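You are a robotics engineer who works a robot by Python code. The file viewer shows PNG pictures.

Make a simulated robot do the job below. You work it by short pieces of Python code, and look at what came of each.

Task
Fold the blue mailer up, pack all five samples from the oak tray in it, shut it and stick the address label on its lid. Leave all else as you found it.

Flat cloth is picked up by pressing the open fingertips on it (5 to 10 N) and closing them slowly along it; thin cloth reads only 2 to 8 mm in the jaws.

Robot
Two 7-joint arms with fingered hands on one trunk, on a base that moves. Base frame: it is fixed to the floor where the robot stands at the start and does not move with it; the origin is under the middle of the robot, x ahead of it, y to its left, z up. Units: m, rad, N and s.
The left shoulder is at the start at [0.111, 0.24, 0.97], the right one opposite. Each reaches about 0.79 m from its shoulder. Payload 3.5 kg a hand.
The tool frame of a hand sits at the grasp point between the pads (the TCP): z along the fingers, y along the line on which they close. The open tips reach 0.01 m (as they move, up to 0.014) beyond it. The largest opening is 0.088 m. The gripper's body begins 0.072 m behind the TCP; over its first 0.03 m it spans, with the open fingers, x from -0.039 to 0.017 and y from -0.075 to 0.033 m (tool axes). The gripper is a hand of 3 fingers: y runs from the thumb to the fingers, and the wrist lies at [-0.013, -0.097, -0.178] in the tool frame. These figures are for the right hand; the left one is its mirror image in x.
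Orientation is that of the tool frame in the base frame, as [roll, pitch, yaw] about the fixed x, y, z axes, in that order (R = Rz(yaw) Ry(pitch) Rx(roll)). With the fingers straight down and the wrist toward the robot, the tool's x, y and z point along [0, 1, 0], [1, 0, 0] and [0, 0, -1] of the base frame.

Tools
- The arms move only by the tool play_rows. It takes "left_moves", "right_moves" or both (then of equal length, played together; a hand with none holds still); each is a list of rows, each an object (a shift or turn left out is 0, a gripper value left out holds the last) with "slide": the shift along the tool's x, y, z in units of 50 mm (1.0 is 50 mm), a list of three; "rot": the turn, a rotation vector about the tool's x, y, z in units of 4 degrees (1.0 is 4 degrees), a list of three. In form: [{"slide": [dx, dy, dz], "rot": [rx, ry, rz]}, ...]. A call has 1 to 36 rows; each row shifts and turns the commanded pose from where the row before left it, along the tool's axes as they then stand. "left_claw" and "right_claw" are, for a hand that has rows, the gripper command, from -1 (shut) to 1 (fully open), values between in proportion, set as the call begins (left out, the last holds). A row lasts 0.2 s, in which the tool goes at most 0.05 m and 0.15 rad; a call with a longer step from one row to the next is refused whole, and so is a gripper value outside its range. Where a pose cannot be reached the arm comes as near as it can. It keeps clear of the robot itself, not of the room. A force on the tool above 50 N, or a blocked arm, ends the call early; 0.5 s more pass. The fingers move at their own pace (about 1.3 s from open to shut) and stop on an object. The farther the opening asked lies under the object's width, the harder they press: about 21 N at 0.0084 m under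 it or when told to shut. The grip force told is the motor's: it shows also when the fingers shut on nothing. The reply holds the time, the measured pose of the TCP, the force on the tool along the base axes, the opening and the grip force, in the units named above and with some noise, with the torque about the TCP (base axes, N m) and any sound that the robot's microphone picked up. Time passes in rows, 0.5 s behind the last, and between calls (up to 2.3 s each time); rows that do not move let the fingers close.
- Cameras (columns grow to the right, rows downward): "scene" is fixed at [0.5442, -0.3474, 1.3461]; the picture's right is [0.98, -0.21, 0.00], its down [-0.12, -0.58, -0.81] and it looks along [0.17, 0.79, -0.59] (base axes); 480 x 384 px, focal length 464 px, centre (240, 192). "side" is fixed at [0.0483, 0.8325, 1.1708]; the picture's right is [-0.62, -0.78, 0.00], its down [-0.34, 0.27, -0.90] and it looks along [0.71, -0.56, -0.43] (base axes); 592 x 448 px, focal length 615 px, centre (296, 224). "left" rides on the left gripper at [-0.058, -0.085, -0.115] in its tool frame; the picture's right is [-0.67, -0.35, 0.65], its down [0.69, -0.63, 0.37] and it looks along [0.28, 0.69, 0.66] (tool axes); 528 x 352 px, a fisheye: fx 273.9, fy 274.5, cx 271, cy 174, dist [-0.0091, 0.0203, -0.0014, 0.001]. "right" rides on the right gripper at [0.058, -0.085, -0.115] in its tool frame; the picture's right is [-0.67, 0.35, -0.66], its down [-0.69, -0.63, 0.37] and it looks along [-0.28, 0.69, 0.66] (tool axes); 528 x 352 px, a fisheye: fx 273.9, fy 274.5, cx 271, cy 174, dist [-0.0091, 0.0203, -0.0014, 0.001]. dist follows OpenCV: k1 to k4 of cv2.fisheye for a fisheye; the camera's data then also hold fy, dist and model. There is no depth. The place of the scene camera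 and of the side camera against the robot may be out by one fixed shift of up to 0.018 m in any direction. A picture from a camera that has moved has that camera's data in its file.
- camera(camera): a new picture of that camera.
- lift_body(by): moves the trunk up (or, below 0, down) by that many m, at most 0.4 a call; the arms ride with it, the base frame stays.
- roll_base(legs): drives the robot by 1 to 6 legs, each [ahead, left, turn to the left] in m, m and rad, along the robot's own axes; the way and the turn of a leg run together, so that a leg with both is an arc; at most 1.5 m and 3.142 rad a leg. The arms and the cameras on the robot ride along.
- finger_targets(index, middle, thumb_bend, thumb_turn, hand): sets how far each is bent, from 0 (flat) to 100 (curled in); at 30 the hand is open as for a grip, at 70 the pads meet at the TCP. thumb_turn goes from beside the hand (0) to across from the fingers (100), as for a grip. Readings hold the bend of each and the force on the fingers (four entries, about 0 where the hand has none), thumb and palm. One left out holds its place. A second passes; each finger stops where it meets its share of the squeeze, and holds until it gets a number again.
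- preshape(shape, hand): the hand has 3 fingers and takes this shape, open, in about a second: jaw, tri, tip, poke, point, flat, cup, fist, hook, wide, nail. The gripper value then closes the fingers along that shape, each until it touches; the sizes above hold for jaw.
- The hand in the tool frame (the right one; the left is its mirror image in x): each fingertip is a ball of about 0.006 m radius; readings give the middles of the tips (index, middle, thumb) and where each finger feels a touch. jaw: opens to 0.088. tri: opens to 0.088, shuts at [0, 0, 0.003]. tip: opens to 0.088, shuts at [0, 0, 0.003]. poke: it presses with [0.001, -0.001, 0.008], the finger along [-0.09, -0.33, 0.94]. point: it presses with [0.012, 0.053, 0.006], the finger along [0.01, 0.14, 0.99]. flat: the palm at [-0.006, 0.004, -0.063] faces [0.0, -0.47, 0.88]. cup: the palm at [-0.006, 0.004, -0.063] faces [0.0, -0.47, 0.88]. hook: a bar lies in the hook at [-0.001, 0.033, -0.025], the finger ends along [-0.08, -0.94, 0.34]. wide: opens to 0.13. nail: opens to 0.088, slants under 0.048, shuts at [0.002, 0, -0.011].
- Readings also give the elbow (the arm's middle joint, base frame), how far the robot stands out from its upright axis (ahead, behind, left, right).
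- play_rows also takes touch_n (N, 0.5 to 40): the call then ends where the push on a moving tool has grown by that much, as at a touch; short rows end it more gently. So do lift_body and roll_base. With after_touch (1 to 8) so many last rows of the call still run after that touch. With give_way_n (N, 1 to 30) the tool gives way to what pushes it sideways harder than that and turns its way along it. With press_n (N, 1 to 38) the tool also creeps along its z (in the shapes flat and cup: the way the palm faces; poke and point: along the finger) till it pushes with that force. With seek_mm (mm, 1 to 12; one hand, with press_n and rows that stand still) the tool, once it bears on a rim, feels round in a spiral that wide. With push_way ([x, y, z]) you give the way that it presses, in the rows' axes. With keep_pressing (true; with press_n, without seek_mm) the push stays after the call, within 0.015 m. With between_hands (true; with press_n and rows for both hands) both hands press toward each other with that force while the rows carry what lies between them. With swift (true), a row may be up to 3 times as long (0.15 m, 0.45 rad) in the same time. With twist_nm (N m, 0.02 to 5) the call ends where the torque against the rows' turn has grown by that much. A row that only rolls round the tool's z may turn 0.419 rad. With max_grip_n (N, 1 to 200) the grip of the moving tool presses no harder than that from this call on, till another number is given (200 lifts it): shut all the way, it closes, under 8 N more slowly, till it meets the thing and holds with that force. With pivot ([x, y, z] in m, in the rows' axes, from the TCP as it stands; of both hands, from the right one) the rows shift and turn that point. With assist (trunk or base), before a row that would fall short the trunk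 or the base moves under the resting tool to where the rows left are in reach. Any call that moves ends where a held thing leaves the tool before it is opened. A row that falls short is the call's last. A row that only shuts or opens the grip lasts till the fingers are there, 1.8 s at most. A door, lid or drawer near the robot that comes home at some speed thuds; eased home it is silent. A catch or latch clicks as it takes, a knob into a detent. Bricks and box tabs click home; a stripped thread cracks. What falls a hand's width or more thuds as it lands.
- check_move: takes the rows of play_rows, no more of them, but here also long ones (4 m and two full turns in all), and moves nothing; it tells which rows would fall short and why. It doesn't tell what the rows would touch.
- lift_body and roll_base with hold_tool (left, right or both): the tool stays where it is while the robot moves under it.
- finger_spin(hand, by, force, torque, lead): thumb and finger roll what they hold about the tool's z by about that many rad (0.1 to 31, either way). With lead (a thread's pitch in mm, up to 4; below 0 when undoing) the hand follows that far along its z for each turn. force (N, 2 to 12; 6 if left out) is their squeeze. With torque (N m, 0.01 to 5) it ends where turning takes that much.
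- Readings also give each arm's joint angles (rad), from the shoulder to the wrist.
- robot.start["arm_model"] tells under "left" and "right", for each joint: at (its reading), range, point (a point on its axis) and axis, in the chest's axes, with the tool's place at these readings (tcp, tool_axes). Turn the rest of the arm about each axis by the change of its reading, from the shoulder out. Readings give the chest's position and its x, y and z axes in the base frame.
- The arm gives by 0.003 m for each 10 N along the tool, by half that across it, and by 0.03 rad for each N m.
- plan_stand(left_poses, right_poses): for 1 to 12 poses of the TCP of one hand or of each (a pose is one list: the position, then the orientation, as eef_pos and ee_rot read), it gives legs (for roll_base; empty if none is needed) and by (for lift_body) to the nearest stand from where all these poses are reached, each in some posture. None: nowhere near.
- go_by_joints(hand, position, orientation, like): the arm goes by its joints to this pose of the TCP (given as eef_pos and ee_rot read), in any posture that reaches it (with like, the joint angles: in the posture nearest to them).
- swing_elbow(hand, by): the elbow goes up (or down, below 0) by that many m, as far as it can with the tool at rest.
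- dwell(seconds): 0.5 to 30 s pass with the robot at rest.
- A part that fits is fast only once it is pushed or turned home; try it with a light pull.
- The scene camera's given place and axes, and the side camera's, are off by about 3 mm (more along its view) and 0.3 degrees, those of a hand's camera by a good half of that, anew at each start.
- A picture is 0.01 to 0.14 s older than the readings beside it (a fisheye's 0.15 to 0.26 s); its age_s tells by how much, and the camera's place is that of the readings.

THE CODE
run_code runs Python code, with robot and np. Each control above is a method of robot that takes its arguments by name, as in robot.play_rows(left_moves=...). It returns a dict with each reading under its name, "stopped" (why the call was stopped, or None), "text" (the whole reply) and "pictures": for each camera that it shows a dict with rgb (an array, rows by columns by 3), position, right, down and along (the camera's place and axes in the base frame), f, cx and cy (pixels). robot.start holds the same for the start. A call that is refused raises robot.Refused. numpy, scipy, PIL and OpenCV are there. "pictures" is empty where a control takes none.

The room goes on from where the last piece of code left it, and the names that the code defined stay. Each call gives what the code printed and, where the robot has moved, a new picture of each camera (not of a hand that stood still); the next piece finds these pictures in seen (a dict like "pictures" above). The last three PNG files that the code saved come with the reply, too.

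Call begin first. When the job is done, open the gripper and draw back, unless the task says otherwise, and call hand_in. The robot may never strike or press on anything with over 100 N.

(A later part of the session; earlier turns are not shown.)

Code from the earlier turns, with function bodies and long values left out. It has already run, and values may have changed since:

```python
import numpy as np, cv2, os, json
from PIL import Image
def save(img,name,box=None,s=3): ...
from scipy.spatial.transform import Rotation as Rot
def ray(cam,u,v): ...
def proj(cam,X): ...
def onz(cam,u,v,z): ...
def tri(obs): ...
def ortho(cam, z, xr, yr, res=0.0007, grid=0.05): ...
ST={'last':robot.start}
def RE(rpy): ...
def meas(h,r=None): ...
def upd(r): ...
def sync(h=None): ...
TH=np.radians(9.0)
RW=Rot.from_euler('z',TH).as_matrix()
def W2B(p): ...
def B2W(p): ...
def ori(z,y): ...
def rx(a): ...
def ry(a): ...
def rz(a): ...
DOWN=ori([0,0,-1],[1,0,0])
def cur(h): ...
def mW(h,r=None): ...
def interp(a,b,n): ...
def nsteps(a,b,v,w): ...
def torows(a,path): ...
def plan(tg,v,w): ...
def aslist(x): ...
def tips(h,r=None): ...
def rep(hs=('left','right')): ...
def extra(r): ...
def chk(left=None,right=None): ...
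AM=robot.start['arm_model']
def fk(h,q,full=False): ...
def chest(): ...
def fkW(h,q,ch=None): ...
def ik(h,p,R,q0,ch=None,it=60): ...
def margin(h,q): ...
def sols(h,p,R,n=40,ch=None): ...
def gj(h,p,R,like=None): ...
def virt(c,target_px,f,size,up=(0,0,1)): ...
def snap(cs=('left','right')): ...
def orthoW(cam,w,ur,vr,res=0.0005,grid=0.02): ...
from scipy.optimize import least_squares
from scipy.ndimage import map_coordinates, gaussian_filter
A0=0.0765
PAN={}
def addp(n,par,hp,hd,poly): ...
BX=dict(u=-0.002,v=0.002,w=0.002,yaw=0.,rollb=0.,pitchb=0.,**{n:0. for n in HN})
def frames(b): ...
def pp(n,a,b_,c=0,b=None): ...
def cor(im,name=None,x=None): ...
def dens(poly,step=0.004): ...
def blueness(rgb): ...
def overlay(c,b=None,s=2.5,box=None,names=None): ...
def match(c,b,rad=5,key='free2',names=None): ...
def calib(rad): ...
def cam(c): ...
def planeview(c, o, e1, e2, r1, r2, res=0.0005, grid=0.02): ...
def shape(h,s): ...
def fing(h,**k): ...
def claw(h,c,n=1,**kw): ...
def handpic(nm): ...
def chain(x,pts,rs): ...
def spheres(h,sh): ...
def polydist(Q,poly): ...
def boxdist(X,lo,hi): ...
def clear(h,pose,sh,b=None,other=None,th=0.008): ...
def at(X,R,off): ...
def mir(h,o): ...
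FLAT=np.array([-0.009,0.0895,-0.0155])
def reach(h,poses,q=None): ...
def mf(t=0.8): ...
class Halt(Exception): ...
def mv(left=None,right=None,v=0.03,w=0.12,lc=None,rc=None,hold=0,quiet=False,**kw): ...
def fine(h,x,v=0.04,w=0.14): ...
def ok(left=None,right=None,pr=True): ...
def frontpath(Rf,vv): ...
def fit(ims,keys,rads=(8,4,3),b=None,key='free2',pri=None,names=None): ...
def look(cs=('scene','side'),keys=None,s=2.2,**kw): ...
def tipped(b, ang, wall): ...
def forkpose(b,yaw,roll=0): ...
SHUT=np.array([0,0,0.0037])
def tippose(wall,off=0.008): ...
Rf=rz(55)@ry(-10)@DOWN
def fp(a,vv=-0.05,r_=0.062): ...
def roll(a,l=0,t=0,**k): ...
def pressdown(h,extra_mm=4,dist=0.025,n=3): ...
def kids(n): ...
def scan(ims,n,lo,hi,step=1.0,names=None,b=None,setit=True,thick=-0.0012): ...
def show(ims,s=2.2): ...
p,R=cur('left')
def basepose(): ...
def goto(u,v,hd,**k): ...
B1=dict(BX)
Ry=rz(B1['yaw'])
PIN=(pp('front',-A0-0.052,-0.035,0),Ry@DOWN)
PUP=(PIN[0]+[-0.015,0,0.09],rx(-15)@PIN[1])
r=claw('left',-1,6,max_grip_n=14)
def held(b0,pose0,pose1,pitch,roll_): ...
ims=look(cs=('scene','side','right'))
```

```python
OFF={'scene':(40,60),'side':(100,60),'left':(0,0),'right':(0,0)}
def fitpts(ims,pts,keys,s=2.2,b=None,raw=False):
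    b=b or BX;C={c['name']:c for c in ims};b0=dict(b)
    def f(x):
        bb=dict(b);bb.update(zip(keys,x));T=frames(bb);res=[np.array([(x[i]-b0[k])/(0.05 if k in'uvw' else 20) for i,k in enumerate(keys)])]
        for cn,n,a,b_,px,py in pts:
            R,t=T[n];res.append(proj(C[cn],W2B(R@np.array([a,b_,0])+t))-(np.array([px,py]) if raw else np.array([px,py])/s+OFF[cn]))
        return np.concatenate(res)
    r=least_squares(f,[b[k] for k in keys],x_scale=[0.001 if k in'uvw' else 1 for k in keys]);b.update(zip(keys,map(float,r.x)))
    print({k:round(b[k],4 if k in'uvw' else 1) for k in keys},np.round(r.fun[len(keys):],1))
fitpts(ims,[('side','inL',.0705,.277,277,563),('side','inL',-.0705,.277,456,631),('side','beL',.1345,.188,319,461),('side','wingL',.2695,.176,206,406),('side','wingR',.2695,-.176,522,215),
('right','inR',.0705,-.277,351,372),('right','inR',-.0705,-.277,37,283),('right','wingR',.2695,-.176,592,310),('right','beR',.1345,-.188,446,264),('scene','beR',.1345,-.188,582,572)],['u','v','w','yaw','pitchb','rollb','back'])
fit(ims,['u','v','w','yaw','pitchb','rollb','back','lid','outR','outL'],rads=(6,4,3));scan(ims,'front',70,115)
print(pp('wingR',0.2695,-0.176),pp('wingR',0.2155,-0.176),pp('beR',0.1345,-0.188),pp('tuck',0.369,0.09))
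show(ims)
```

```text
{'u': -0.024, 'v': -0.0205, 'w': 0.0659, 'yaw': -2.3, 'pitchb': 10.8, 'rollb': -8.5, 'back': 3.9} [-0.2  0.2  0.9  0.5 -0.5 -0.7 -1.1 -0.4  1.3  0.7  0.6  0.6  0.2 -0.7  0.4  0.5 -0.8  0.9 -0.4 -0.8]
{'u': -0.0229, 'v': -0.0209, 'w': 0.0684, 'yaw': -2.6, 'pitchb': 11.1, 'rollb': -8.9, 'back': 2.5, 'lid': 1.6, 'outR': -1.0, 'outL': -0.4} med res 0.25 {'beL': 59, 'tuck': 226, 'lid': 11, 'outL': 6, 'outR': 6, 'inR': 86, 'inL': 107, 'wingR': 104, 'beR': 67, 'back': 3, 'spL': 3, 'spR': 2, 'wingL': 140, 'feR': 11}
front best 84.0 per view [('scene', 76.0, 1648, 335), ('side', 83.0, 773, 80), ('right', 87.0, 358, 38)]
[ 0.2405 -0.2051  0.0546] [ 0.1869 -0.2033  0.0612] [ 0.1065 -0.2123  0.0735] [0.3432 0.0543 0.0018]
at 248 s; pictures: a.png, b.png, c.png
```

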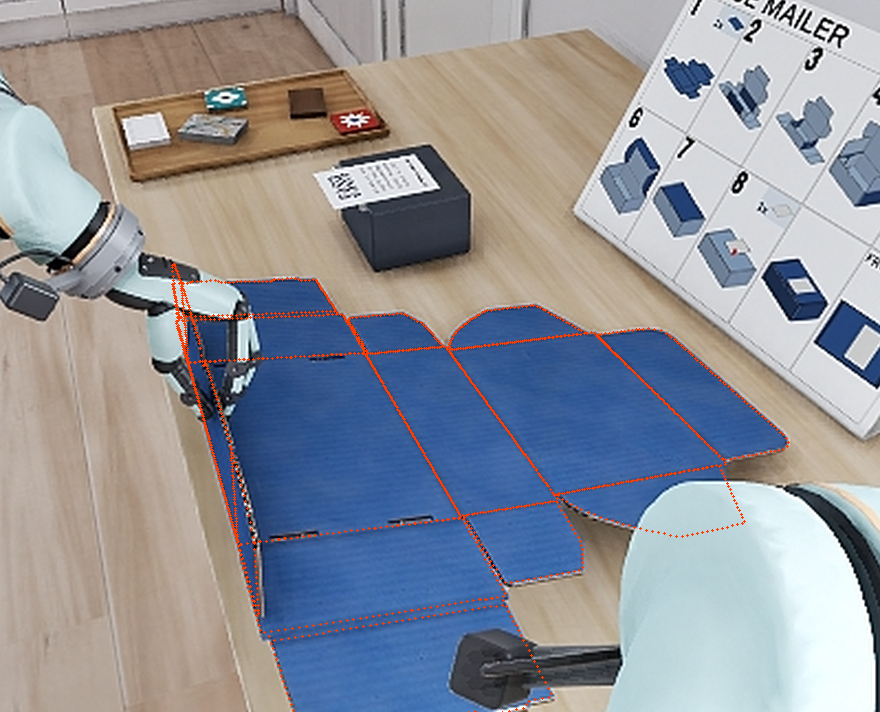

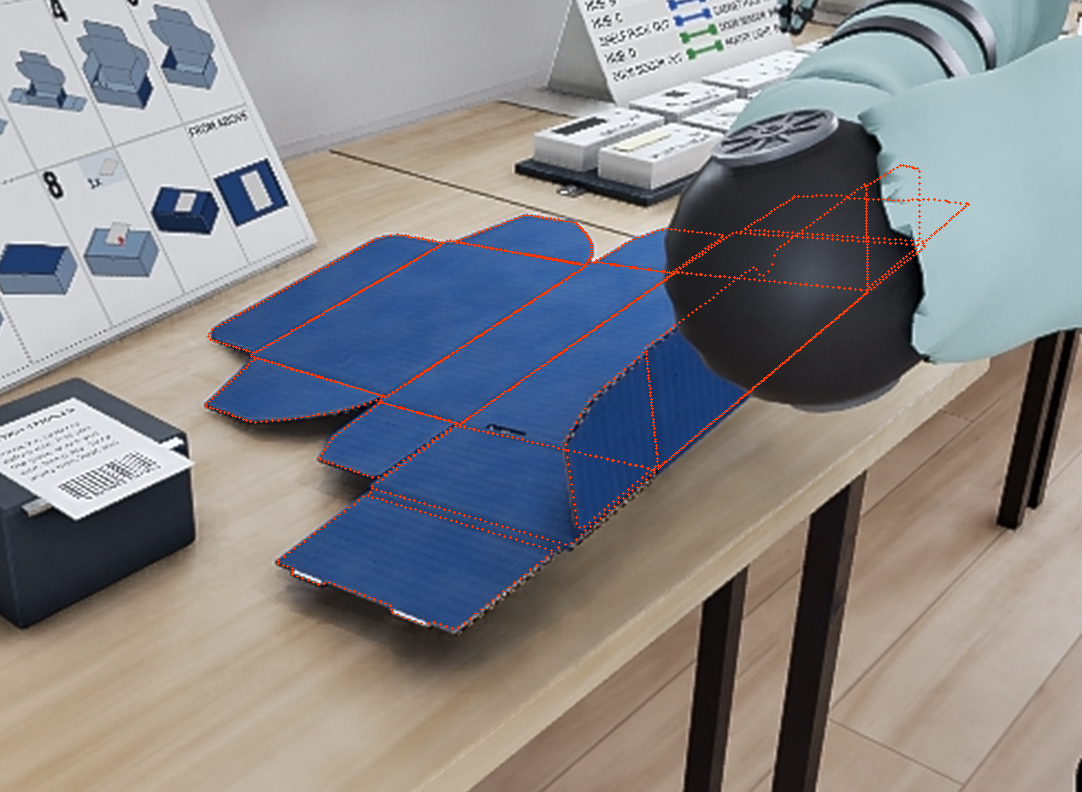

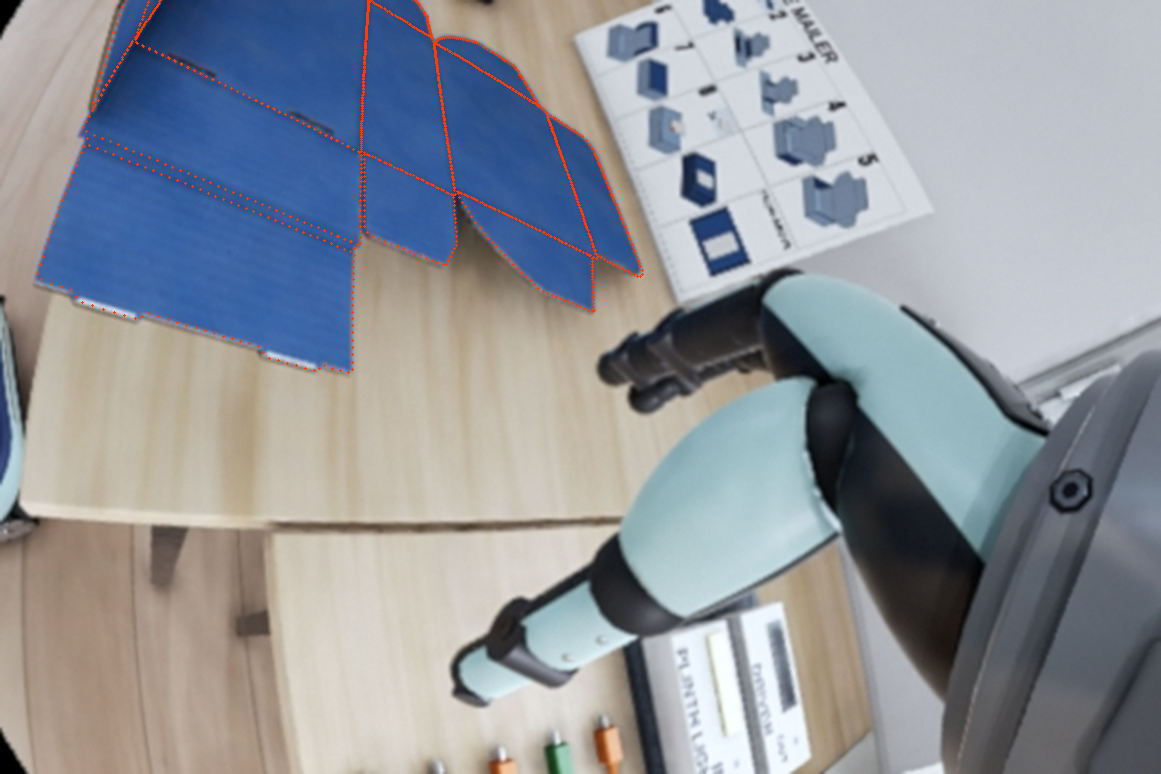

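```python
def forkpose(b,yaw,roll=0,tilt=0,a=0.245,bb=-0.155,c=0.0):
    R,t=frames(b)['wingR'];n=-R[:,2];inw=R[:,1];al=R[:,0]
    z=np.cos(np.radians(yaw))*inw+np.sin(np.radians(yaw))*al
    return (pp('wingR',a,bb,c,b),ori(z,n)@rz(roll)@rx(-tilt))
B2=dict(BX)
for roll_ in(0,-20,20):
  for tilt in(0,15):
    po=forkpose(B2,25,roll_,tilt);print(roll_,tilt,po[0],np.round(po[1][:,2],2),np.round(po[1][:,1],2),clear('right',po,-0.55,B2,th=0.02));reach('right',[po])
Bflat=dict(B1,u=-0.02,v=-0.012,yaw=-2.6)
sw=[(15,25,-20,15),(35,20,-10,10),(55,10,0,5),(75,0,10,0),(95,-15,15,0),(110,-25,15,0),(122,-30,15,0)]
ps=[forkpose(dict(Bflat,back=th,lid=15,wingR=12),y,r_,t) for th,y,r_,t in sw]
for po,s_ in zip(ps,sw): print(po[0],np.round(po[1][:,2],2),np.round(po[1][:,1],2),clear('right',po,-0.55,dict(Bflat,back=s_[0],lid=15,wingR=12),th=0.02))
reach('right',[forkpose(B2,25,-20,15)]+ps)
```

```text
0 0 [ 0.2165 -0.1835  0.0544] [ 0.43  0.88 -0.19] [-0.13 -0.15 -0.98] {'wingR': ('index', 8.3), 'table': ('middle', 14.6)}
    [ 0.77  0.8  -0.47  1.18  1.71 -1.09  2.74] e 0.0000 elbow [-0.11 -0.45  0.22]
0 15 [ 0.2165 -0.1835  0.0544] [ 0.39  0.81 -0.44] [-0.23 -0.37 -0.9 ] {'wingR': ('index', 8.7)}
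    [ 0.9   0.77 -0.52  1.14  1.63 -1.4   2.97] e 0.0090 elbow [-0.09 -0.43  0.24]
-20 0 [ 0.2165 -0.1835  0.0544] [ 0.43  0.88 -0.19] [ 0.19 -0.29 -0.94] {'wingR': ('index', 5.8), 'table': ('middle', 13.2)}
    [ 0.64  0.69 -0.29  1.33  1.28 -1.04  2.63] e 0.0000 elbow [-0.14 -0.45  0.18]
-20 15 [ 0.2165 -0.1835  0.0544] [ 0.47  0.78 -0.43] [ 0.07 -0.51 -0.86] {'wingR': ('index', 5.7)}
    [ 0.72  0.61 -0.26  1.36  1.12 -1.42  2.93] e 0.0000 elbow [-0.13 -0.42  0.18]
20 0 [ 0.2165 -0.1835  0.0544] [ 0.43  0.88 -0.19] [-0.42  0.01 -0.91] {'wingR': ('middle', 4.6)}
    [ 0.81  0.44  0.21  0.98  1.57 -1.73 -2.97] e 0.1149 elbow [-0.12 -0.37  0.18]
20 15 [ 0.2165 -0.1835  0.0544] [ 0.31  0.85 -0.42] [-0.52 -0.22 -0.83] {'wingR': ('middle', 4.9)}
    [ 0.98  0.49  0.08  0.78  1.57 -1.92 -2.97] e 0.0794 elbow [-0.08 -0.36  0.22]
[ 0.1981 -0.1761  0.0761] [ 0.66  0.74 -0.11] [ 0.54 -0.58 -0.61] {'wingR': ('index', 5.7)}
[ 0.1638 -0.1745  0.1226] [0.55 0.84 0.05] [ 0.74 -0.45 -0.5 ] {'wingR': ('index', 7.7)}
[ 0.1157 -0.1723  0.1544] [0.37 0.93 0.06] [ 0.88 -0.33 -0.34] {'wingR': ('index', 8.6)}
[ 0.0596 -0.1698  0.1679] [0.25 0.97 0.  ] [ 0.95 -0.25 -0.17] {'wingR': ('middle', 6.9)}
[ 0.0023 -0.1672  0.1614] [ 0.32  0.93 -0.17] [ 0.95 -0.31  0.08] {'wingR': ('middle', 5.8)}
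[-0.0373 -0.1654  0.1438] [ 0.44  0.87 -0.24] [ 0.87 -0.35  0.34] {'wingR': ('middle', 5.8)}
[-0.0649 -0.1641  0.1226] [ 0.53  0.82 -0.21] [ 0.77 -0.36  0.52] {'wingR': ('middle', 5.8)}
    [ 0.72  0.61 -0.26  1.36  1.12 -1.42  2.93] e 0.0000 elbow [-0.13 -0.42  0.18]
    [ 0.44  0.49 -0.27  1.63  0.17 -0.89  2.97] e 0.0002 elbow [-0.2  -0.43  0.13]
    [ 0.33  0.58 -0.28  1.79  0.06 -0.64  2.92] e 0.0003 elbow [-0.22 -0.47  0.13]
    [ 0.24  0.73 -0.31  1.94  0.01 -0.47  2.83] e 0.0002 elbow [-0.24 -0.51  0.15]
    [ 0.13  0.81 -0.32  2.1  -0.1  -0.4   2.75] e 0.0000 elbow [-0.26 -0.54  0.16]
    [-0.02  0.74 -0.36  2.28 -0.34 -0.57  2.6 ] e 0.0000 elbow [-0.31 -0.54  0.15]
    [-0.18  0.54 -0.39  2.3  -0.82 -0.49  2.51] e 0.0000 elbow [-0.38 -0.51  0.13]
    [-0.28  0.43 -0.44  2.2  -1.62 -0.47  2.97] e 0.0056 elbow [-0.42 -0.49  0.12]
at 248 s; pictures: none, as the robot has not moved
```

```python
def ikn(h,p,R,q0,it=25,ch=None):
    # ik that also drifts away from the joint ends
    c,C=ch or chest();pt=C.T@(W2B(p)-c);Rt=C.T@RW@R;q=np.array(q0,float);rg=np.array(AM[h]['range']);mid=rg.mean(1);half=(rg[:,1]-rg[:,0])/2
    for k in range(it):
        p1,R1,pts,axs=fk(h,q,True);e=np.r_[pt-p1,0.3*Rot.from_matrix(Rt@R1.T).as_rotvec()]
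        J=np.r_[np.cross(axs,p1-pts).T,0.3*axs.T];Ji=J.T@np.linalg.inv(J@J.T+1e-4*np.eye(6))
        dq=Ji@e
        if k<it-5: dq+=(np.eye(7)-Ji@J)@(-0.12*((q-mid)/half)**5)
        dq*=min(1,0.3/max(1e-9,np.abs(dq).max()));q=np.clip(q+dq,rg[:,0]+0.03,rg[:,1]-0.03)
    return q,np.linalg.norm(e)
def branches(h,poses,n=24,top=4):
    fp_=[poses[0]]
    for a,b in zip(poses,poses[1:]): fp_+=interp((np.array(a[0],float),a[1]),(np.array(b[0],float),b[1]),nsteps((np.array(a[0],float),a[1]),(np.array(b[0],float),b[1]),0.05,0.25))
    out=[]
    for q in sols(h,*poses[0],n):
        q,e=ikn(h,np.array(poses[0][0],float),poses[0][1],q,40)
        if any(np.abs(q-o[1]).max()<0.5 for o in out): continue
        q0=q.copy();mm=9;em=0;ew=9;sg=9
        for p,R in fp_:
            q,e=ikn(h,np.array(p,float),R,q,14);mm=min(mm,margin(h,q).min());em=max(em,e);ew=min(ew,fkW(h,q)[2][3][2]);sg=min(sg,abs(q[5]))
        out.append((mm-100*em,q0,q,em,ew,sg))
    out.sort(key=lambda o:-o[0])
    for o in out[:top]: print('  score %.2f'%o[0],np.round(o[1],2),'->',np.round(o[2],2),'err %.4f elbow w %.2f minq6 %.2f'%o[3:])
    return out
F0=forkpose(B2,25,-10,10);Fpre=(F0[0]-0.06*F0[1][:,2]+[0,0,-0.005],F0[1])
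print(ST['last']['right_joint angles'])
o=branches('right',[Fpre,F0]+ps)
```

```text
[0.129, 1.21, 0.394, 1.997, 1.97, -1.637, 0.298]
  score 0.12 [ 1.06 -0.15  1.22  1.49  0.5  -2.07  2.22] -> [-0.39  0.09 -0.24  2.19  0.04  0.12  0.88] err 0.0000 elbow w 0.08 minq6 0.12
  score -1.17 [ 1.58  1.22 -2.02  1.49  2.18 -0.31  2.59] -> [ 0.5   1.04 -1.41  2.23  1.3   1.69 -0.73] err 0.0120 elbow w 0.21 minq6 0.18
  score -7.94 [ 1.43 -0.17  1.78  1.49  0.01 -1.87  1.77] -> [-0.39  0.1  -0.24  2.19  0.15  0.12  0.77] err 0.0797 elbow w 0.08 minq6 0.12
  score -35.59 [ 0.74  1.05 -0.63  1.47 -2.14  1.08 -0.77] -> [ 1.98 -0.37 -2.54  2.23 -2.83  2.45  0.96] err 0.3562 elbow w 0.27 minq6 0.80
at 248 s; pictures: none, as the robot has not moved
```

```python
shape('right','flat')
def spat(b,yaw,phi,off=0.016,a=0.243,bb=-0.146,roll_=0):
    R=rz(yaw)@rx(roll_)@ry(-phi)@DOWN
    return at(pp('wingR',a,bb,-off,b),R,FLAT)
S0=spat(B2,66,24,0.024);print(S0[0],clear('right',S0,'flat',B2,th=0.02))
dirh=rz(66)@np.array([1,0,0.]);Spre=(S0[0]-0.055*dirh,S0[1]);print(clear('right',Spre,'flat',B2,th=0.02))
sw=[(10,66,24,.016),(25,70,24,.014),(45,78,22,.016),(65,85,20,.022),(85,88,15,.026),(105,88,10,.022),(122,88,10,.018)]
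ps=[spat(dict(Bflat,back=th,lid=16,wingR=10),y,ph_,o_) for th,y,ph_,o_ in sw]
for po,s_ in zip(ps,sw): print(s_,po[0],clear('right',po,'flat',dict(Bflat,back=s_[0],lid=16,wingR=10),th=0.02))
reach('right',[Spre,S0]+ps)
print(ok(right=[(Spre[0]+[0,-0.02,0.15],Spre[1]),Spre,S0]+ps))
for po in interp((Spre[0]+[0,-0.02,0.15],Spre[1]),Spre,4): print(clear('right',po,'flat',B2,th=0.02))
```

```text
[ 0.1727 -0.2434 -0.0208] {'wingR': ('middle', 7.4)}
{}
(10, 66, 24, 0.016) [ 0.1709 -0.2361 -0.0041] {'wingR': ('index', -4.9)}
(25, 70, 24, 0.014) [ 0.1574 -0.2375  0.0374] {'wingR': ('index', -6.9)}
(45, 78, 22, 0.016) [ 0.1306 -0.242   0.0825] {'wingR': ('index', -6.4)}
(65, 85, 20, 0.022) [ 0.0951 -0.2451  0.1127] {'wingR': ('index', -3.0)}
(85, 88, 15, 0.026) [ 0.046  -0.2477  0.1321] {'wingR': ('index', 1.6)}
(105, 88, 10, 0.022) [-0.0155 -0.2473  0.1301] {'wingR': ('index', 0.3)}
(122, 88, 10, 0.018) [-0.0621 -0.2444  0.1046] {'wingR': ('index', -0.1)}
    [ 0.47  0.54  0.23  1.11  1.85 -1.35 -1.  ] e 0.0001 elbow [-0.19 -0.45  0.14]
    [ 0.58  0.48  0.18  1.02  1.76 -1.27 -1.  ] e 0.0001 elbow [-0.16 -0.42  0.15]
    [ 0.56  0.49  0.16  1.1   1.74 -1.27 -0.92] e 0.0000 elbow [-0.17 -0.42  0.15]
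    [ 0.54  0.55  0.14  1.26  1.8  -1.37 -0.78] e 0.0001 elbow [-0.17 -0.44  0.15]
    [ 0.53  0.65  0.11  1.4   1.94 -1.54 -0.64] e 0.0001 elbow [-0.17 -0.46  0.17]
    [ 0.49  0.73  0.09  1.55  2.06 -1.65 -0.53] e 0.0000 elbow [-0.17 -0.49  0.18]
    [ 0.4   0.81  0.07  1.79  2.08 -1.67 -0.37] e 0.0001 elbow [-0.19 -0.52  0.19]
    [ 0.26  0.86  0.07  2.06  2.   -1.64 -0.22] e 0.0000 elbow [-0.22 -0.54  0.19]
    [ 0.11  0.8   0.07  2.2   1.9  -1.6  -0.23] e 0.0001 elbow [-0.26 -0.55  0.17]
True
{}
{}
{}
{}
at 249 s; pictures: scene, right, side
```

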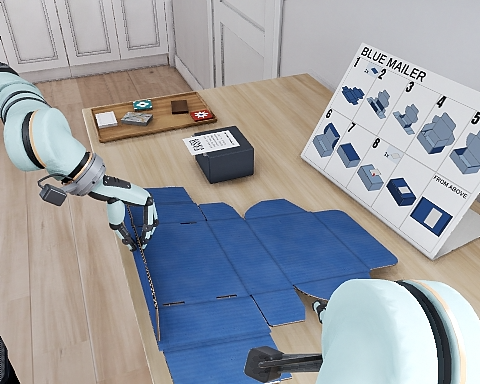

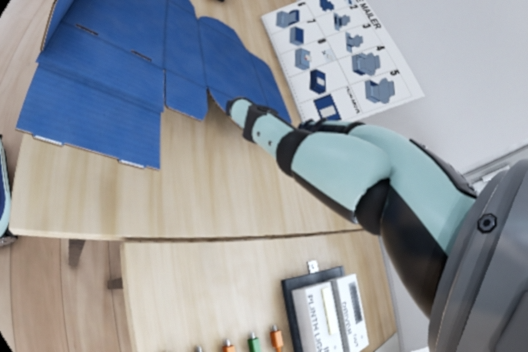

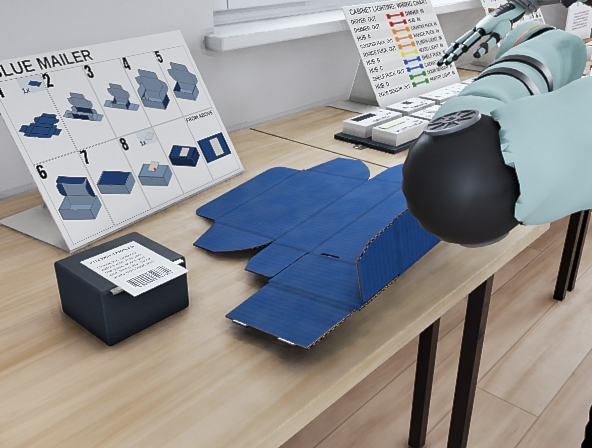

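```python
mv(right=[(Spre[0]+[0,-0.02,0.15],Spre[1]),(Spre[0]+[0,0,0.04],Spre[1])],v=0.02)
mv(right=[Spre,S0],v=0.005,touch_n=3)
print(tips('right'),fkW('right',ST['last']['right_joint angles'])[2][3:6])
```

```text
r p [ 0.1525 -0.2921  0.0157] err [ 2.1  1.5 -3.5] rot err 0.4 F [-0.4 -0.6  0.2] w 0.0804 gf 0.0 ff [0.1, 0.0, 0.0, 0.0, 0.0, 0.0]
  r p [ 0.174  -0.2447 -0.0229] err [ 1.2 -1.3 -2.1] rot err 0.4 F [ 0.5  0.9 -0.7] w 0.0804 gf 0.0 ff [0.0, 0.0, 0.1, 0.1, 0.0, 0.0]
[[ 0.1918 -0.1811  0.0284]
 [ 0.2132 -0.1813  0.028 ]
 [ 0.1545 -0.2066  0.033 ]] [[-0.1663 -0.409   0.1451]
 [-0.0759 -0.4117  0.1128]
 [ 0.1177 -0.3979  0.1025]]
at 257 s; pictures: scene, right, side
```

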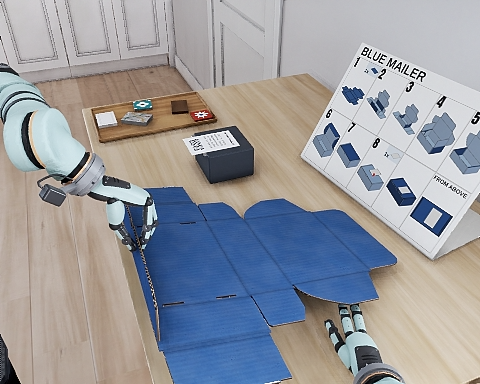

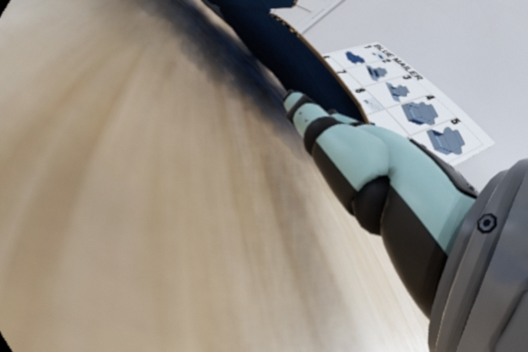

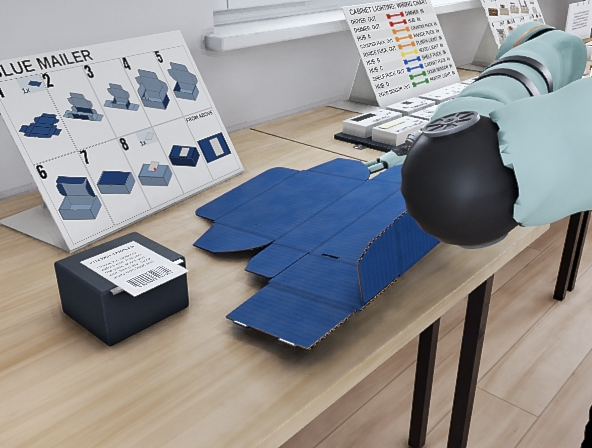

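```python
Rl=rz(-3)@rx(-6)@PIN[1]
mv(left=([-0.098,-0.05,0.075],Rl),v=0.008,w=0.03)
mv(left=([-0.098,-0.05,0.048],Rl),v=0.003,touch_n=2)
BX.update(Bflat);BX.update(v=-0.018,pitchb=-6,w=0.01)
ims=look(cs=('scene','side'),keys=['u','v','w','yaw','pitchb','rollb','back'],rads=(12,8,4,3))
```

```text
l p [-0.0948 -0.0503  0.0741] err [ 3.2 -0.3 -0.9] rot err 0.2 F [-0.5  0.4 -1.1] w 0.0012 gf 13.5 ff [9.2, 3.4, 0.0, 0.1, 12.7, 0.0]
  >> ["stopped in row 7 (left hand): the force on the tool changed by as much as was asked; the commanded pose now lies on the row's line, as far along as the tool got"]
  l p [-0.0956 -0.0516  0.0607] err [ 2.4 -1.6 12.7] rot err 0.3 F [-0.1  0.7  0.1] w 0.0018 gf 14.0 ff [10.4, 3.3, 0.0, 0.1, 13.4, 0.0]
{'u': -0.0146, 'v': -0.0169, 'w': 0.0111, 'yaw': -0.3, 'pitchb': -4.3, 'rollb': -0.0, 'back': 4.1} med res 0.34 {'beL': 47, 'tuck': 156, 'lid': 8, 'outL': 7, 'outR': 3, 'inR': 7, 'feL': 13, 'inL': 142, 'wingR': 83, 'beR': 56, 'back': 2, 'spL': 2, 'spR': 1, 'front': 3, 'wingL': 83}
at 261 s; pictures: scene, right, left, side, a.png, b.png
```

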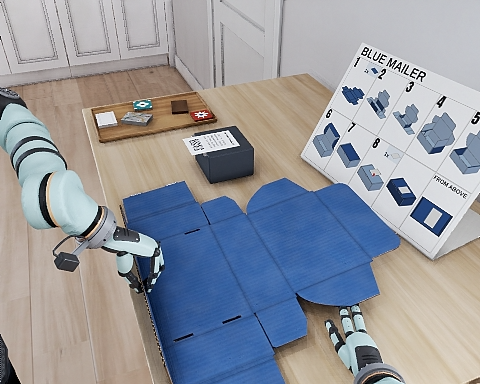

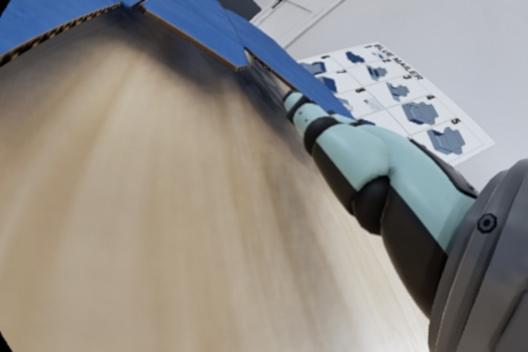

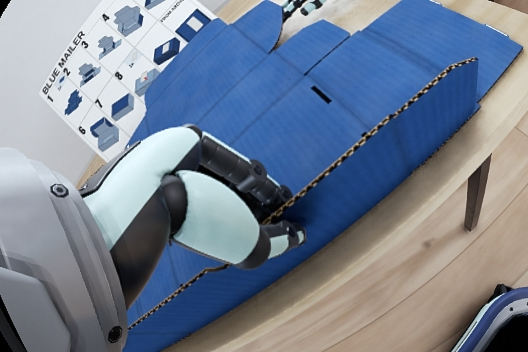

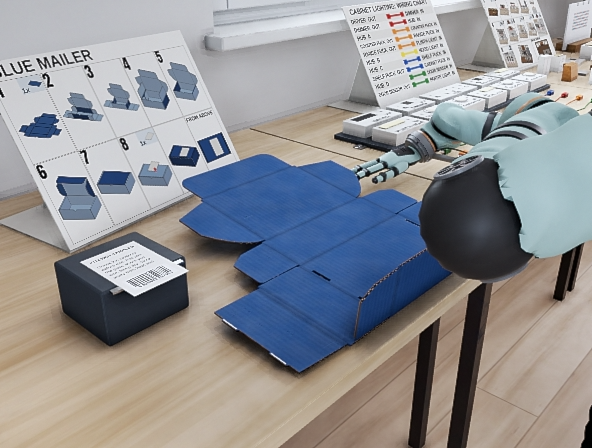

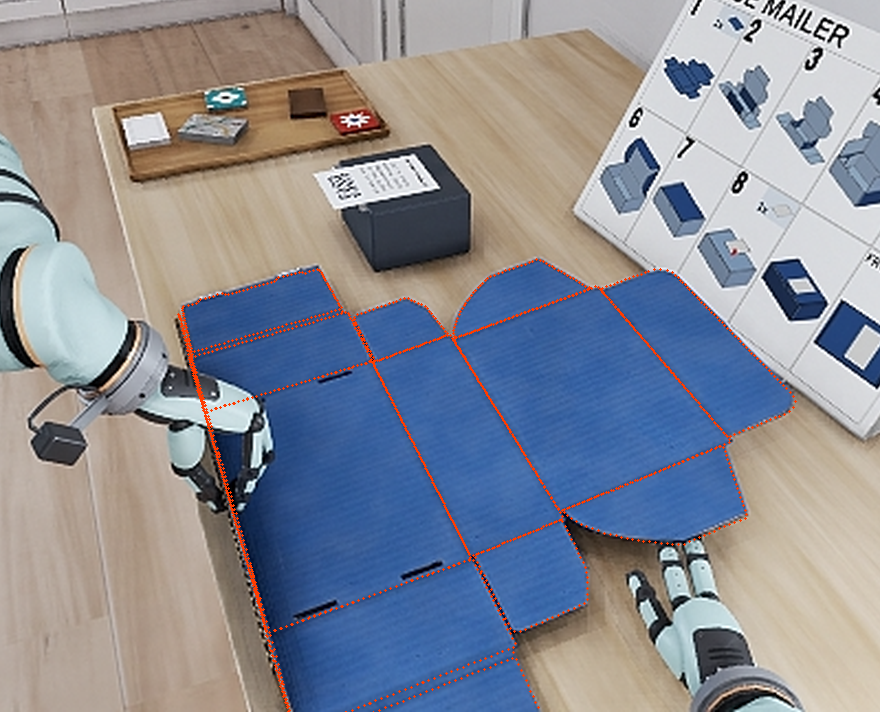

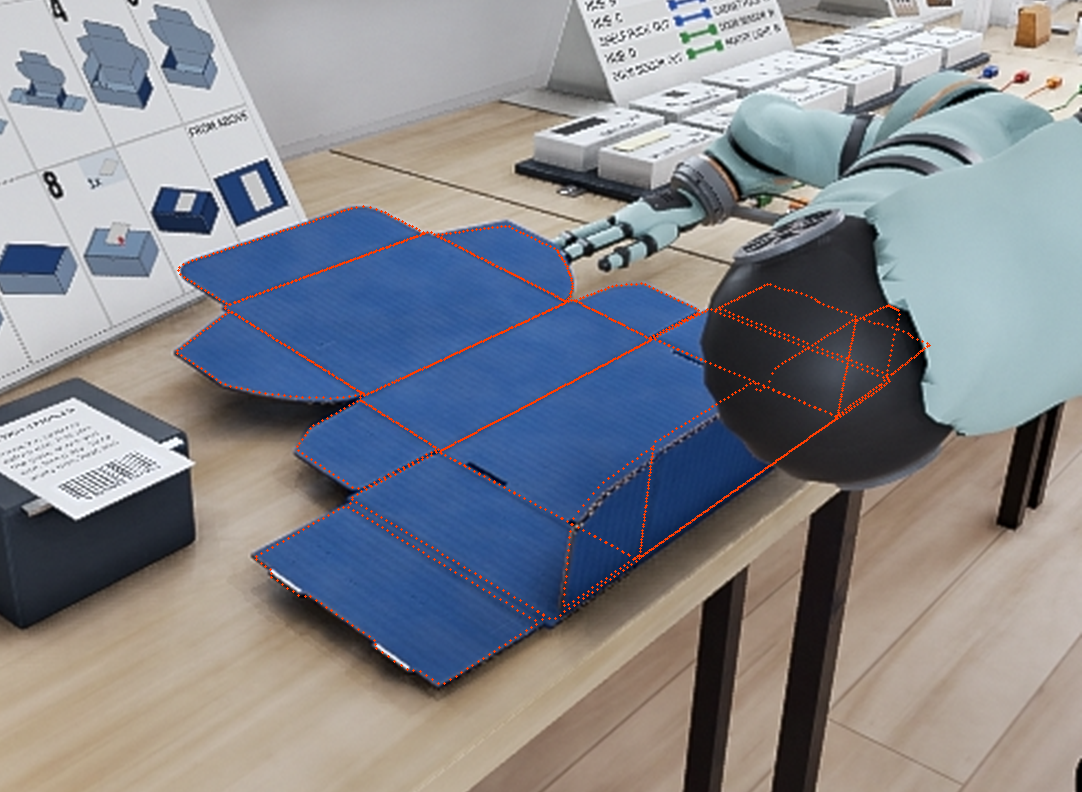

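```python
p,R=cur('right');mv(right=[(p+[0,0,-0.004],R),(p+[0.012,0.016,-0.004],R)],v=0.004)
p,R=cur('left');mv(left=(p+[0,0,-0.005],R),v=0.002)
claw('left',-0.3,6)
p,R=cur('left');mv(left=(p+[0,0,0.06],R),v=0.012)
ims=look(cs=('scene','side'),keys=['u','v','w','yaw','pitchb','rollb','back'],rads=(12,8,4,3));print(tips('right'),pp('wingR',0.2695,-0.176),pp('wingR',0.2155,-0.176))
```

```text
r p [ 0.185  -0.2267 -0.0279] err [ 0.3  0.7 -3.1] rot err 0.4 F [-0.7  0.6 -1.8] w 0.0002 gf 0.0 ff [0.0, 0.6, 0.0, 0.1, 0.0, 0.1]
  l p [-0.0959 -0.0503  0.0583] err [-0.2  1.2  2.6] rot err 0.2 F [-0.3  1.2  8. ] w 0.0019 gf 13.9 ff [11.5, 2.4, 0.0, 0.1, 13.6, 0.0]
  l p [-0.0957 -0.0505  0.1162] err [-0.   1.1  0.5] rot err 0.2 F [-0.3 -1.2 -0.3] w 0.0312 gf 0.0 ff [0.0, 0.1, 0.0, 0.0, 0.1, 0.1]
{'u': -0.0176, 'v': -0.0104, 'w': 0.0129, 'yaw': 3.2, 'pitchb': -0.5, 'rollb': -1.7, 'back': 5.1} med res 0.41 {'beL': 52, 'tuck': 155, 'lid': 8, 'outL': 5, 'outR': 1, 'inR': 12, 'inL': 109, 'wingR': 82, 'beR': 56, 'back': 2, 'spL': 1, 'spR': 1, 'front': 1, 'wingL': 92}
[[ 0.2027 -0.1639  0.0207]
 [ 0.2244 -0.1618  0.0235]
 [ 0.1657 -0.1888  0.0281]] [ 0.2604 -0.1704  0.0376] [ 0.2068 -0.1736  0.0323]
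at 268 s; pictures: scene, right, left, side, a.png, b.png
```

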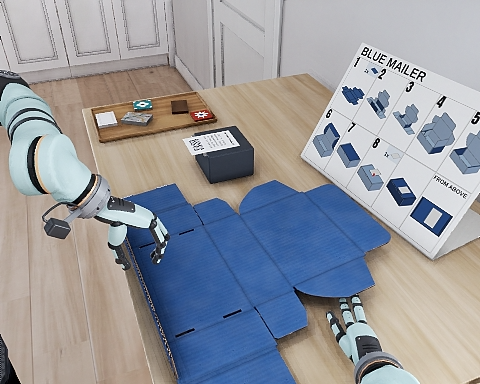

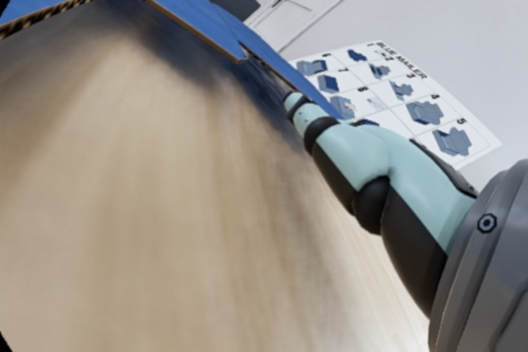

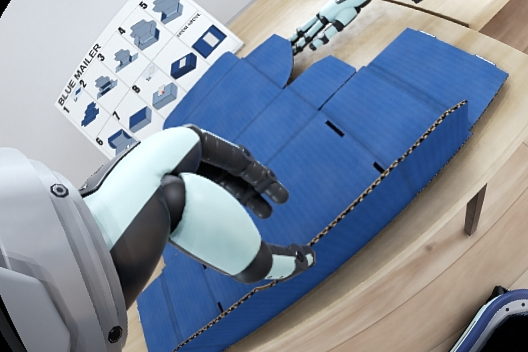

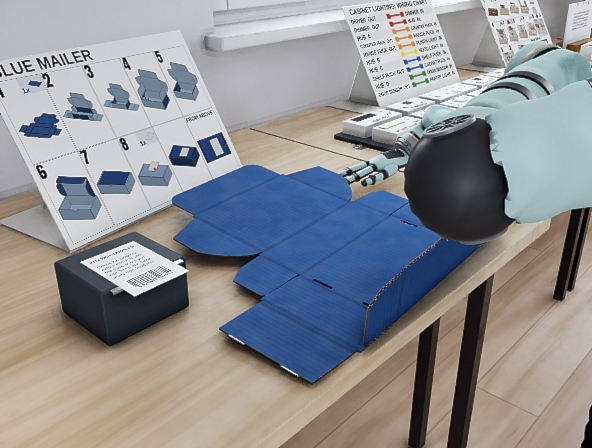

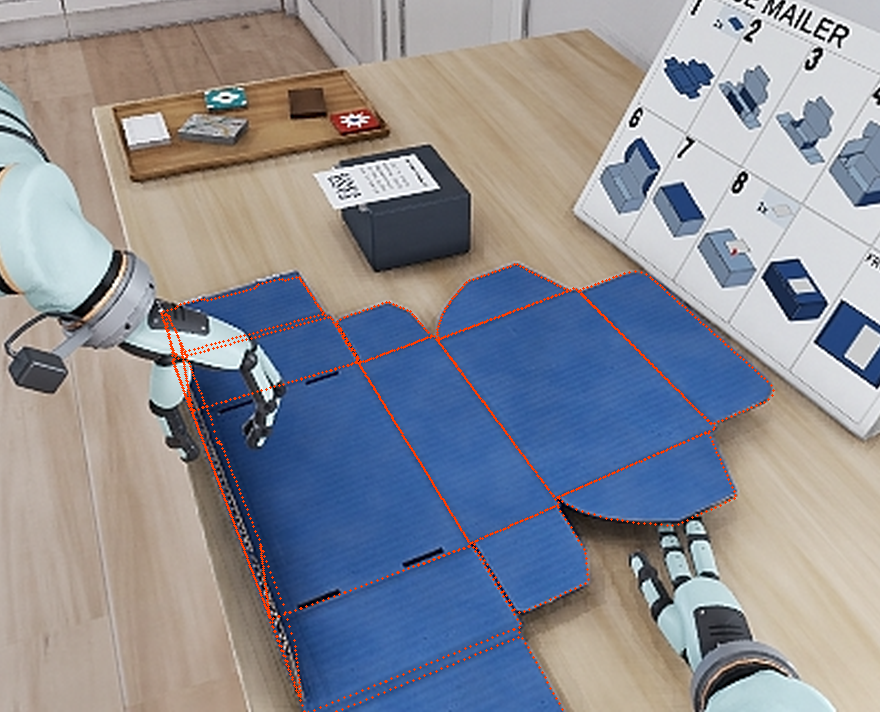

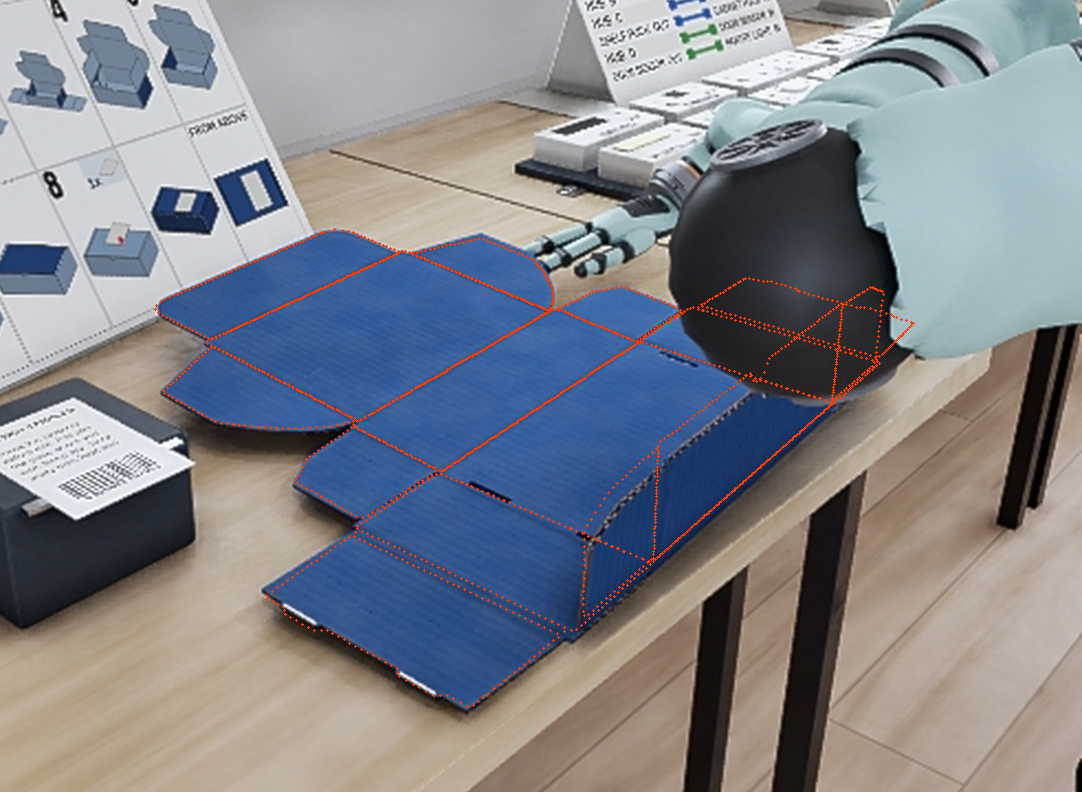

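```python
Bflat=dict(B1,u=-0.0176,v=-0.0104,yaw=3.2,w=0.002,front=88)
Rl=rz(-20)@DOWN;Lh=at(pp('base',0.025,-0.01,0.008,Bflat),Rl,SHUT)
print(clear('left',Lh,-0.9,dict(Bflat,back=85,lid=16),th=0.03))
p,R=cur('left')
lp=[(p+[0,0,0.02],R),(Lh[0]+[0,0,0.11],Rl),(Lh[0]+[0,0,0.025],Rl)]
assert ok(left=lp)
mv(left=lp,lc=-0.9,v=0.02)
mv(left=(Lh[0]+[0,0,0.004],Rl),v=0.004)
pressdown('left',5,n=4)
BX.update(Bflat);BX.update(back=8,lid=3)
ims=look(cs=('scene','side'),keys=['u','v','yaw','back','lid'],rads=(12,8,4,3));print(tips('right'),pp('wingR',0.2695,-0.176),pp('wingR',0.2155,-0.176))
```

```text
{'base': ('index', 1.8), 'back': ('middle', 11.8), 'lid': ('middle', 17.3), 'table': ('index', 3.8)}
  l p [ 0.0062 -0.0181  0.0398] err [-1.7  0.9  1.1] rot err 0.6 F [ 0.2  0.3 -0.4] w 0.0029 gf 0.1 ff [0.0, 0.0, 0.0, 0.0, 0.0, 0.0]
  l p [ 0.0071 -0.0164  0.0183] err [-0.8  2.6  0.6] rot err 0.7 F [-0.7  0.6 -0.2] w 0.0029 gf 0.2 ff [0.0, 0.0, 0.1, 0.0, 0.1, 0.0]
  >> ["stopped in row 3 (left hand): the force on the tool changed by as much as was asked; the commanded pose now lies on the row's line, as far along as the tool got"]
press left [ 0.0066 -0.0184  0.0138] [-2.42  0.09 13.05] [1.7, 0.5, 0.0, 0.0, 11.0, 0.0]
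{'u': -0.0172, 'v': 0.0002, 'yaw': 5.7, 'back': -0.3, 'lid': 0.4} med res 0.24 {'beL': 53, 'tuck': 156, 'lid': 8, 'outL': 6, 'outR': 1, 'inR': 13, 'feL': 10, 'inL': 98, 'wingR': 91, 'beR': 38, 'back': 2, 'spL': 3, 'spR': 1, 'wingL': 80}
[[ 0.2015 -0.1643  0.0212]
 [ 0.2234 -0.1637  0.0211]
 [ 0.1648 -0.1892  0.0295]] [ 0.2684 -0.1483  0.002 ] [ 0.2147 -0.1536  0.0018]
at 276 s; pictures: scene, left, side, a.png, b.png
```

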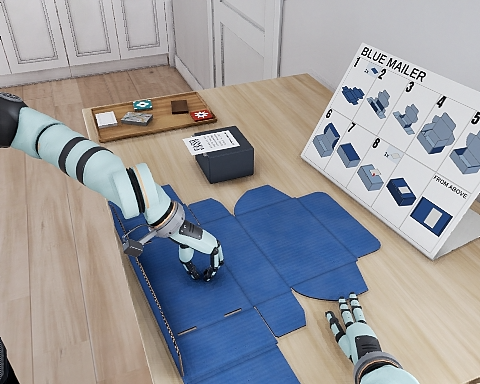

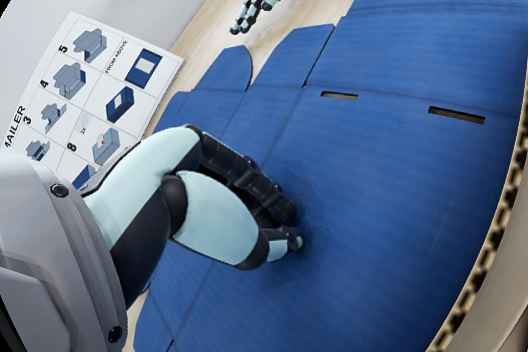

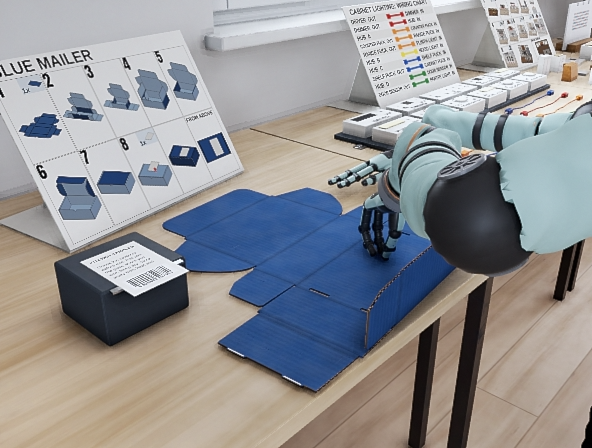

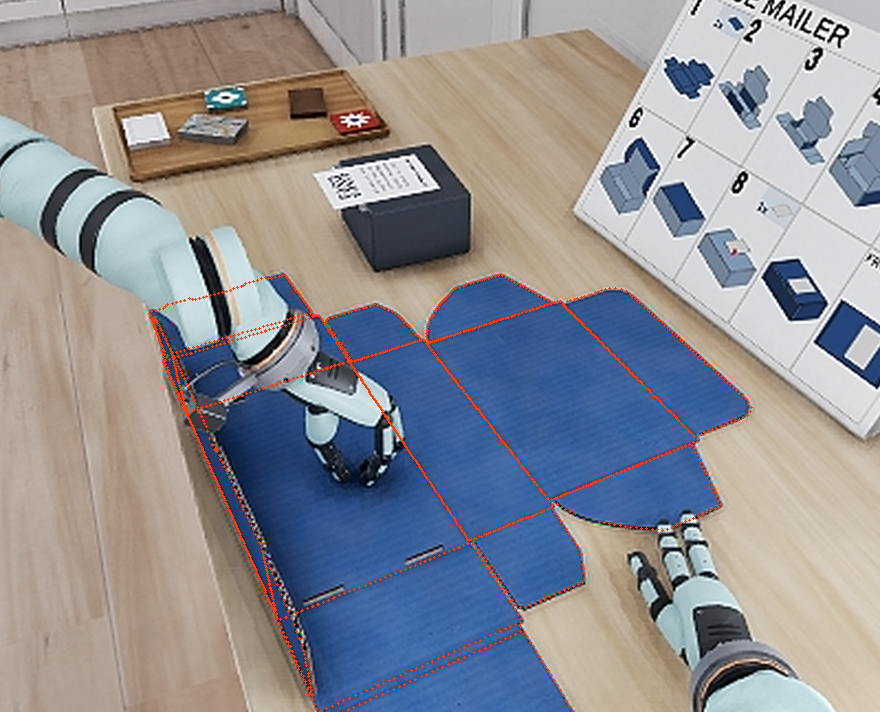

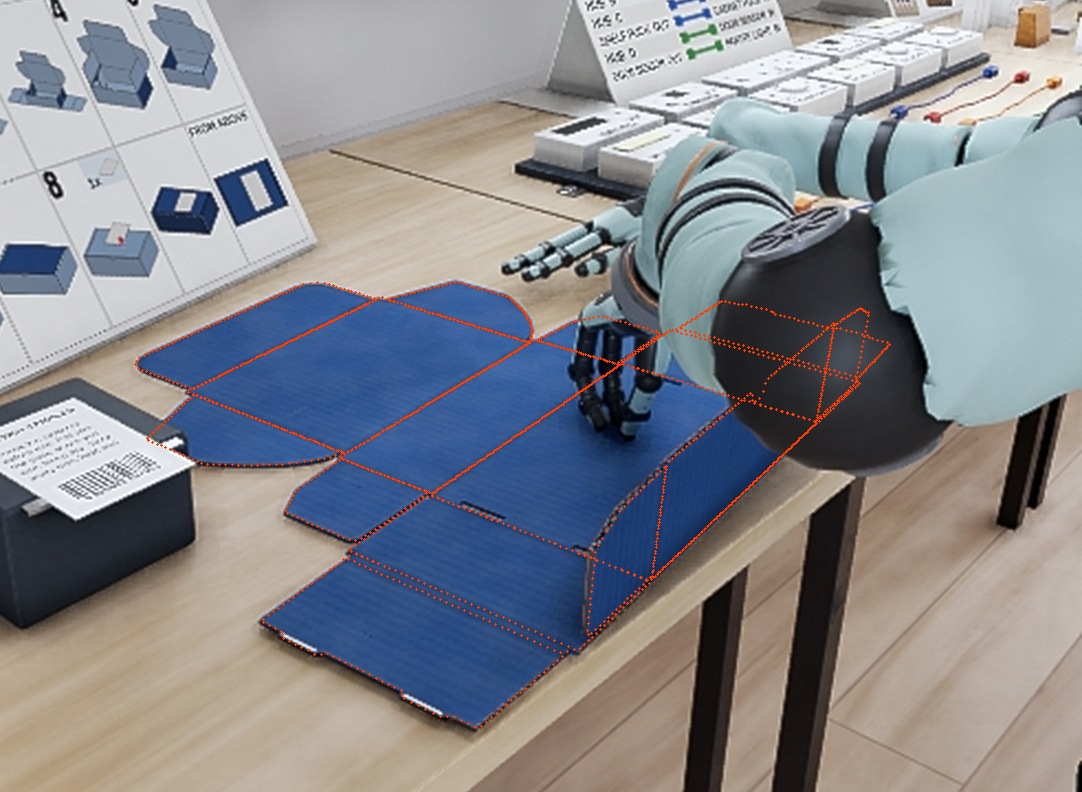

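```python
p,R=cur('right');mv(right=[(p+[-0.02,-0.06,0.01],R),(p+[-0.02,-0.1,0.03],R)],v=0.02,quiet=True)
p,R=cur('left');mv(left=(p+[0,0,0.11],R),v=0.02,quiet=True)
ims=[cam(c) for c in('scene','side','left')];fit(ims,['u','v','yaw']);scan(ims[:2],'front',75,105)
B1=dict(BX);Ry=rz(B1['yaw'])
PIN=(pp('front',-A0-0.050,-0.045,0),Ry@DOWN)
mv(left=[(PIN[0]+[0,0,0.08],PIN[1])],lc=0.0,hold=3,quiet=True)
mv(left=PIN,v=0.012,hold=1,quiet=True)
r=claw('left',-1,6,max_grip_n=18);rep(['left'])
PUP=(np.array([-0.1,-0.058,0.15]),rx(-20)@rz(-3)@DOWN)
mv(left=PUP,v=0.008,w=0.03,hold=2)
BX.update(B2);BX.update(w=0.078,rollb=-11,pitchb=12,v=-0.025)
ims=look(cs=('scene','side'),keys=['u','v','w','yaw','pitchb','rollb','back'],rads=(20,12,8,4,3));print(pp('wingR',0.2695,-0.176),pp('wingR',0.2155,-0.176))
```

```text
>> ['stopped in row 2 (left hand): the held thing left the tool; the commanded pose is now the measured one']
Traceback (most recent call last):
  File "code42", line 2, in <module>
    p,R=cur('right');mv(right=[(p+[-0.02,-0.06,0.01],R),(p+[-0.02,-0.1,0.03],R)],v=0.02,quiet=True)
                     ~~^^^^^^^^^^^^^^^^^^^^^^^^^^^^^^^^^^^^^^^^^^^^^^^^^^^^^^^^^^^^^^^^^^^^^^^^^^^^
  File "code19", line 21, in mv
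    if 'touch_n' not in kw and 'twist_nm' not in kw: raise Halt(r['stopped'])
                                                     ^^^^^^^^^^^^^^^^^^^^^^^^
Halt: stopped in row 2 (left hand): the held thing left the tool; the commanded pose is now the measured one
at 276 s; pictures: scene, right, left, side
```

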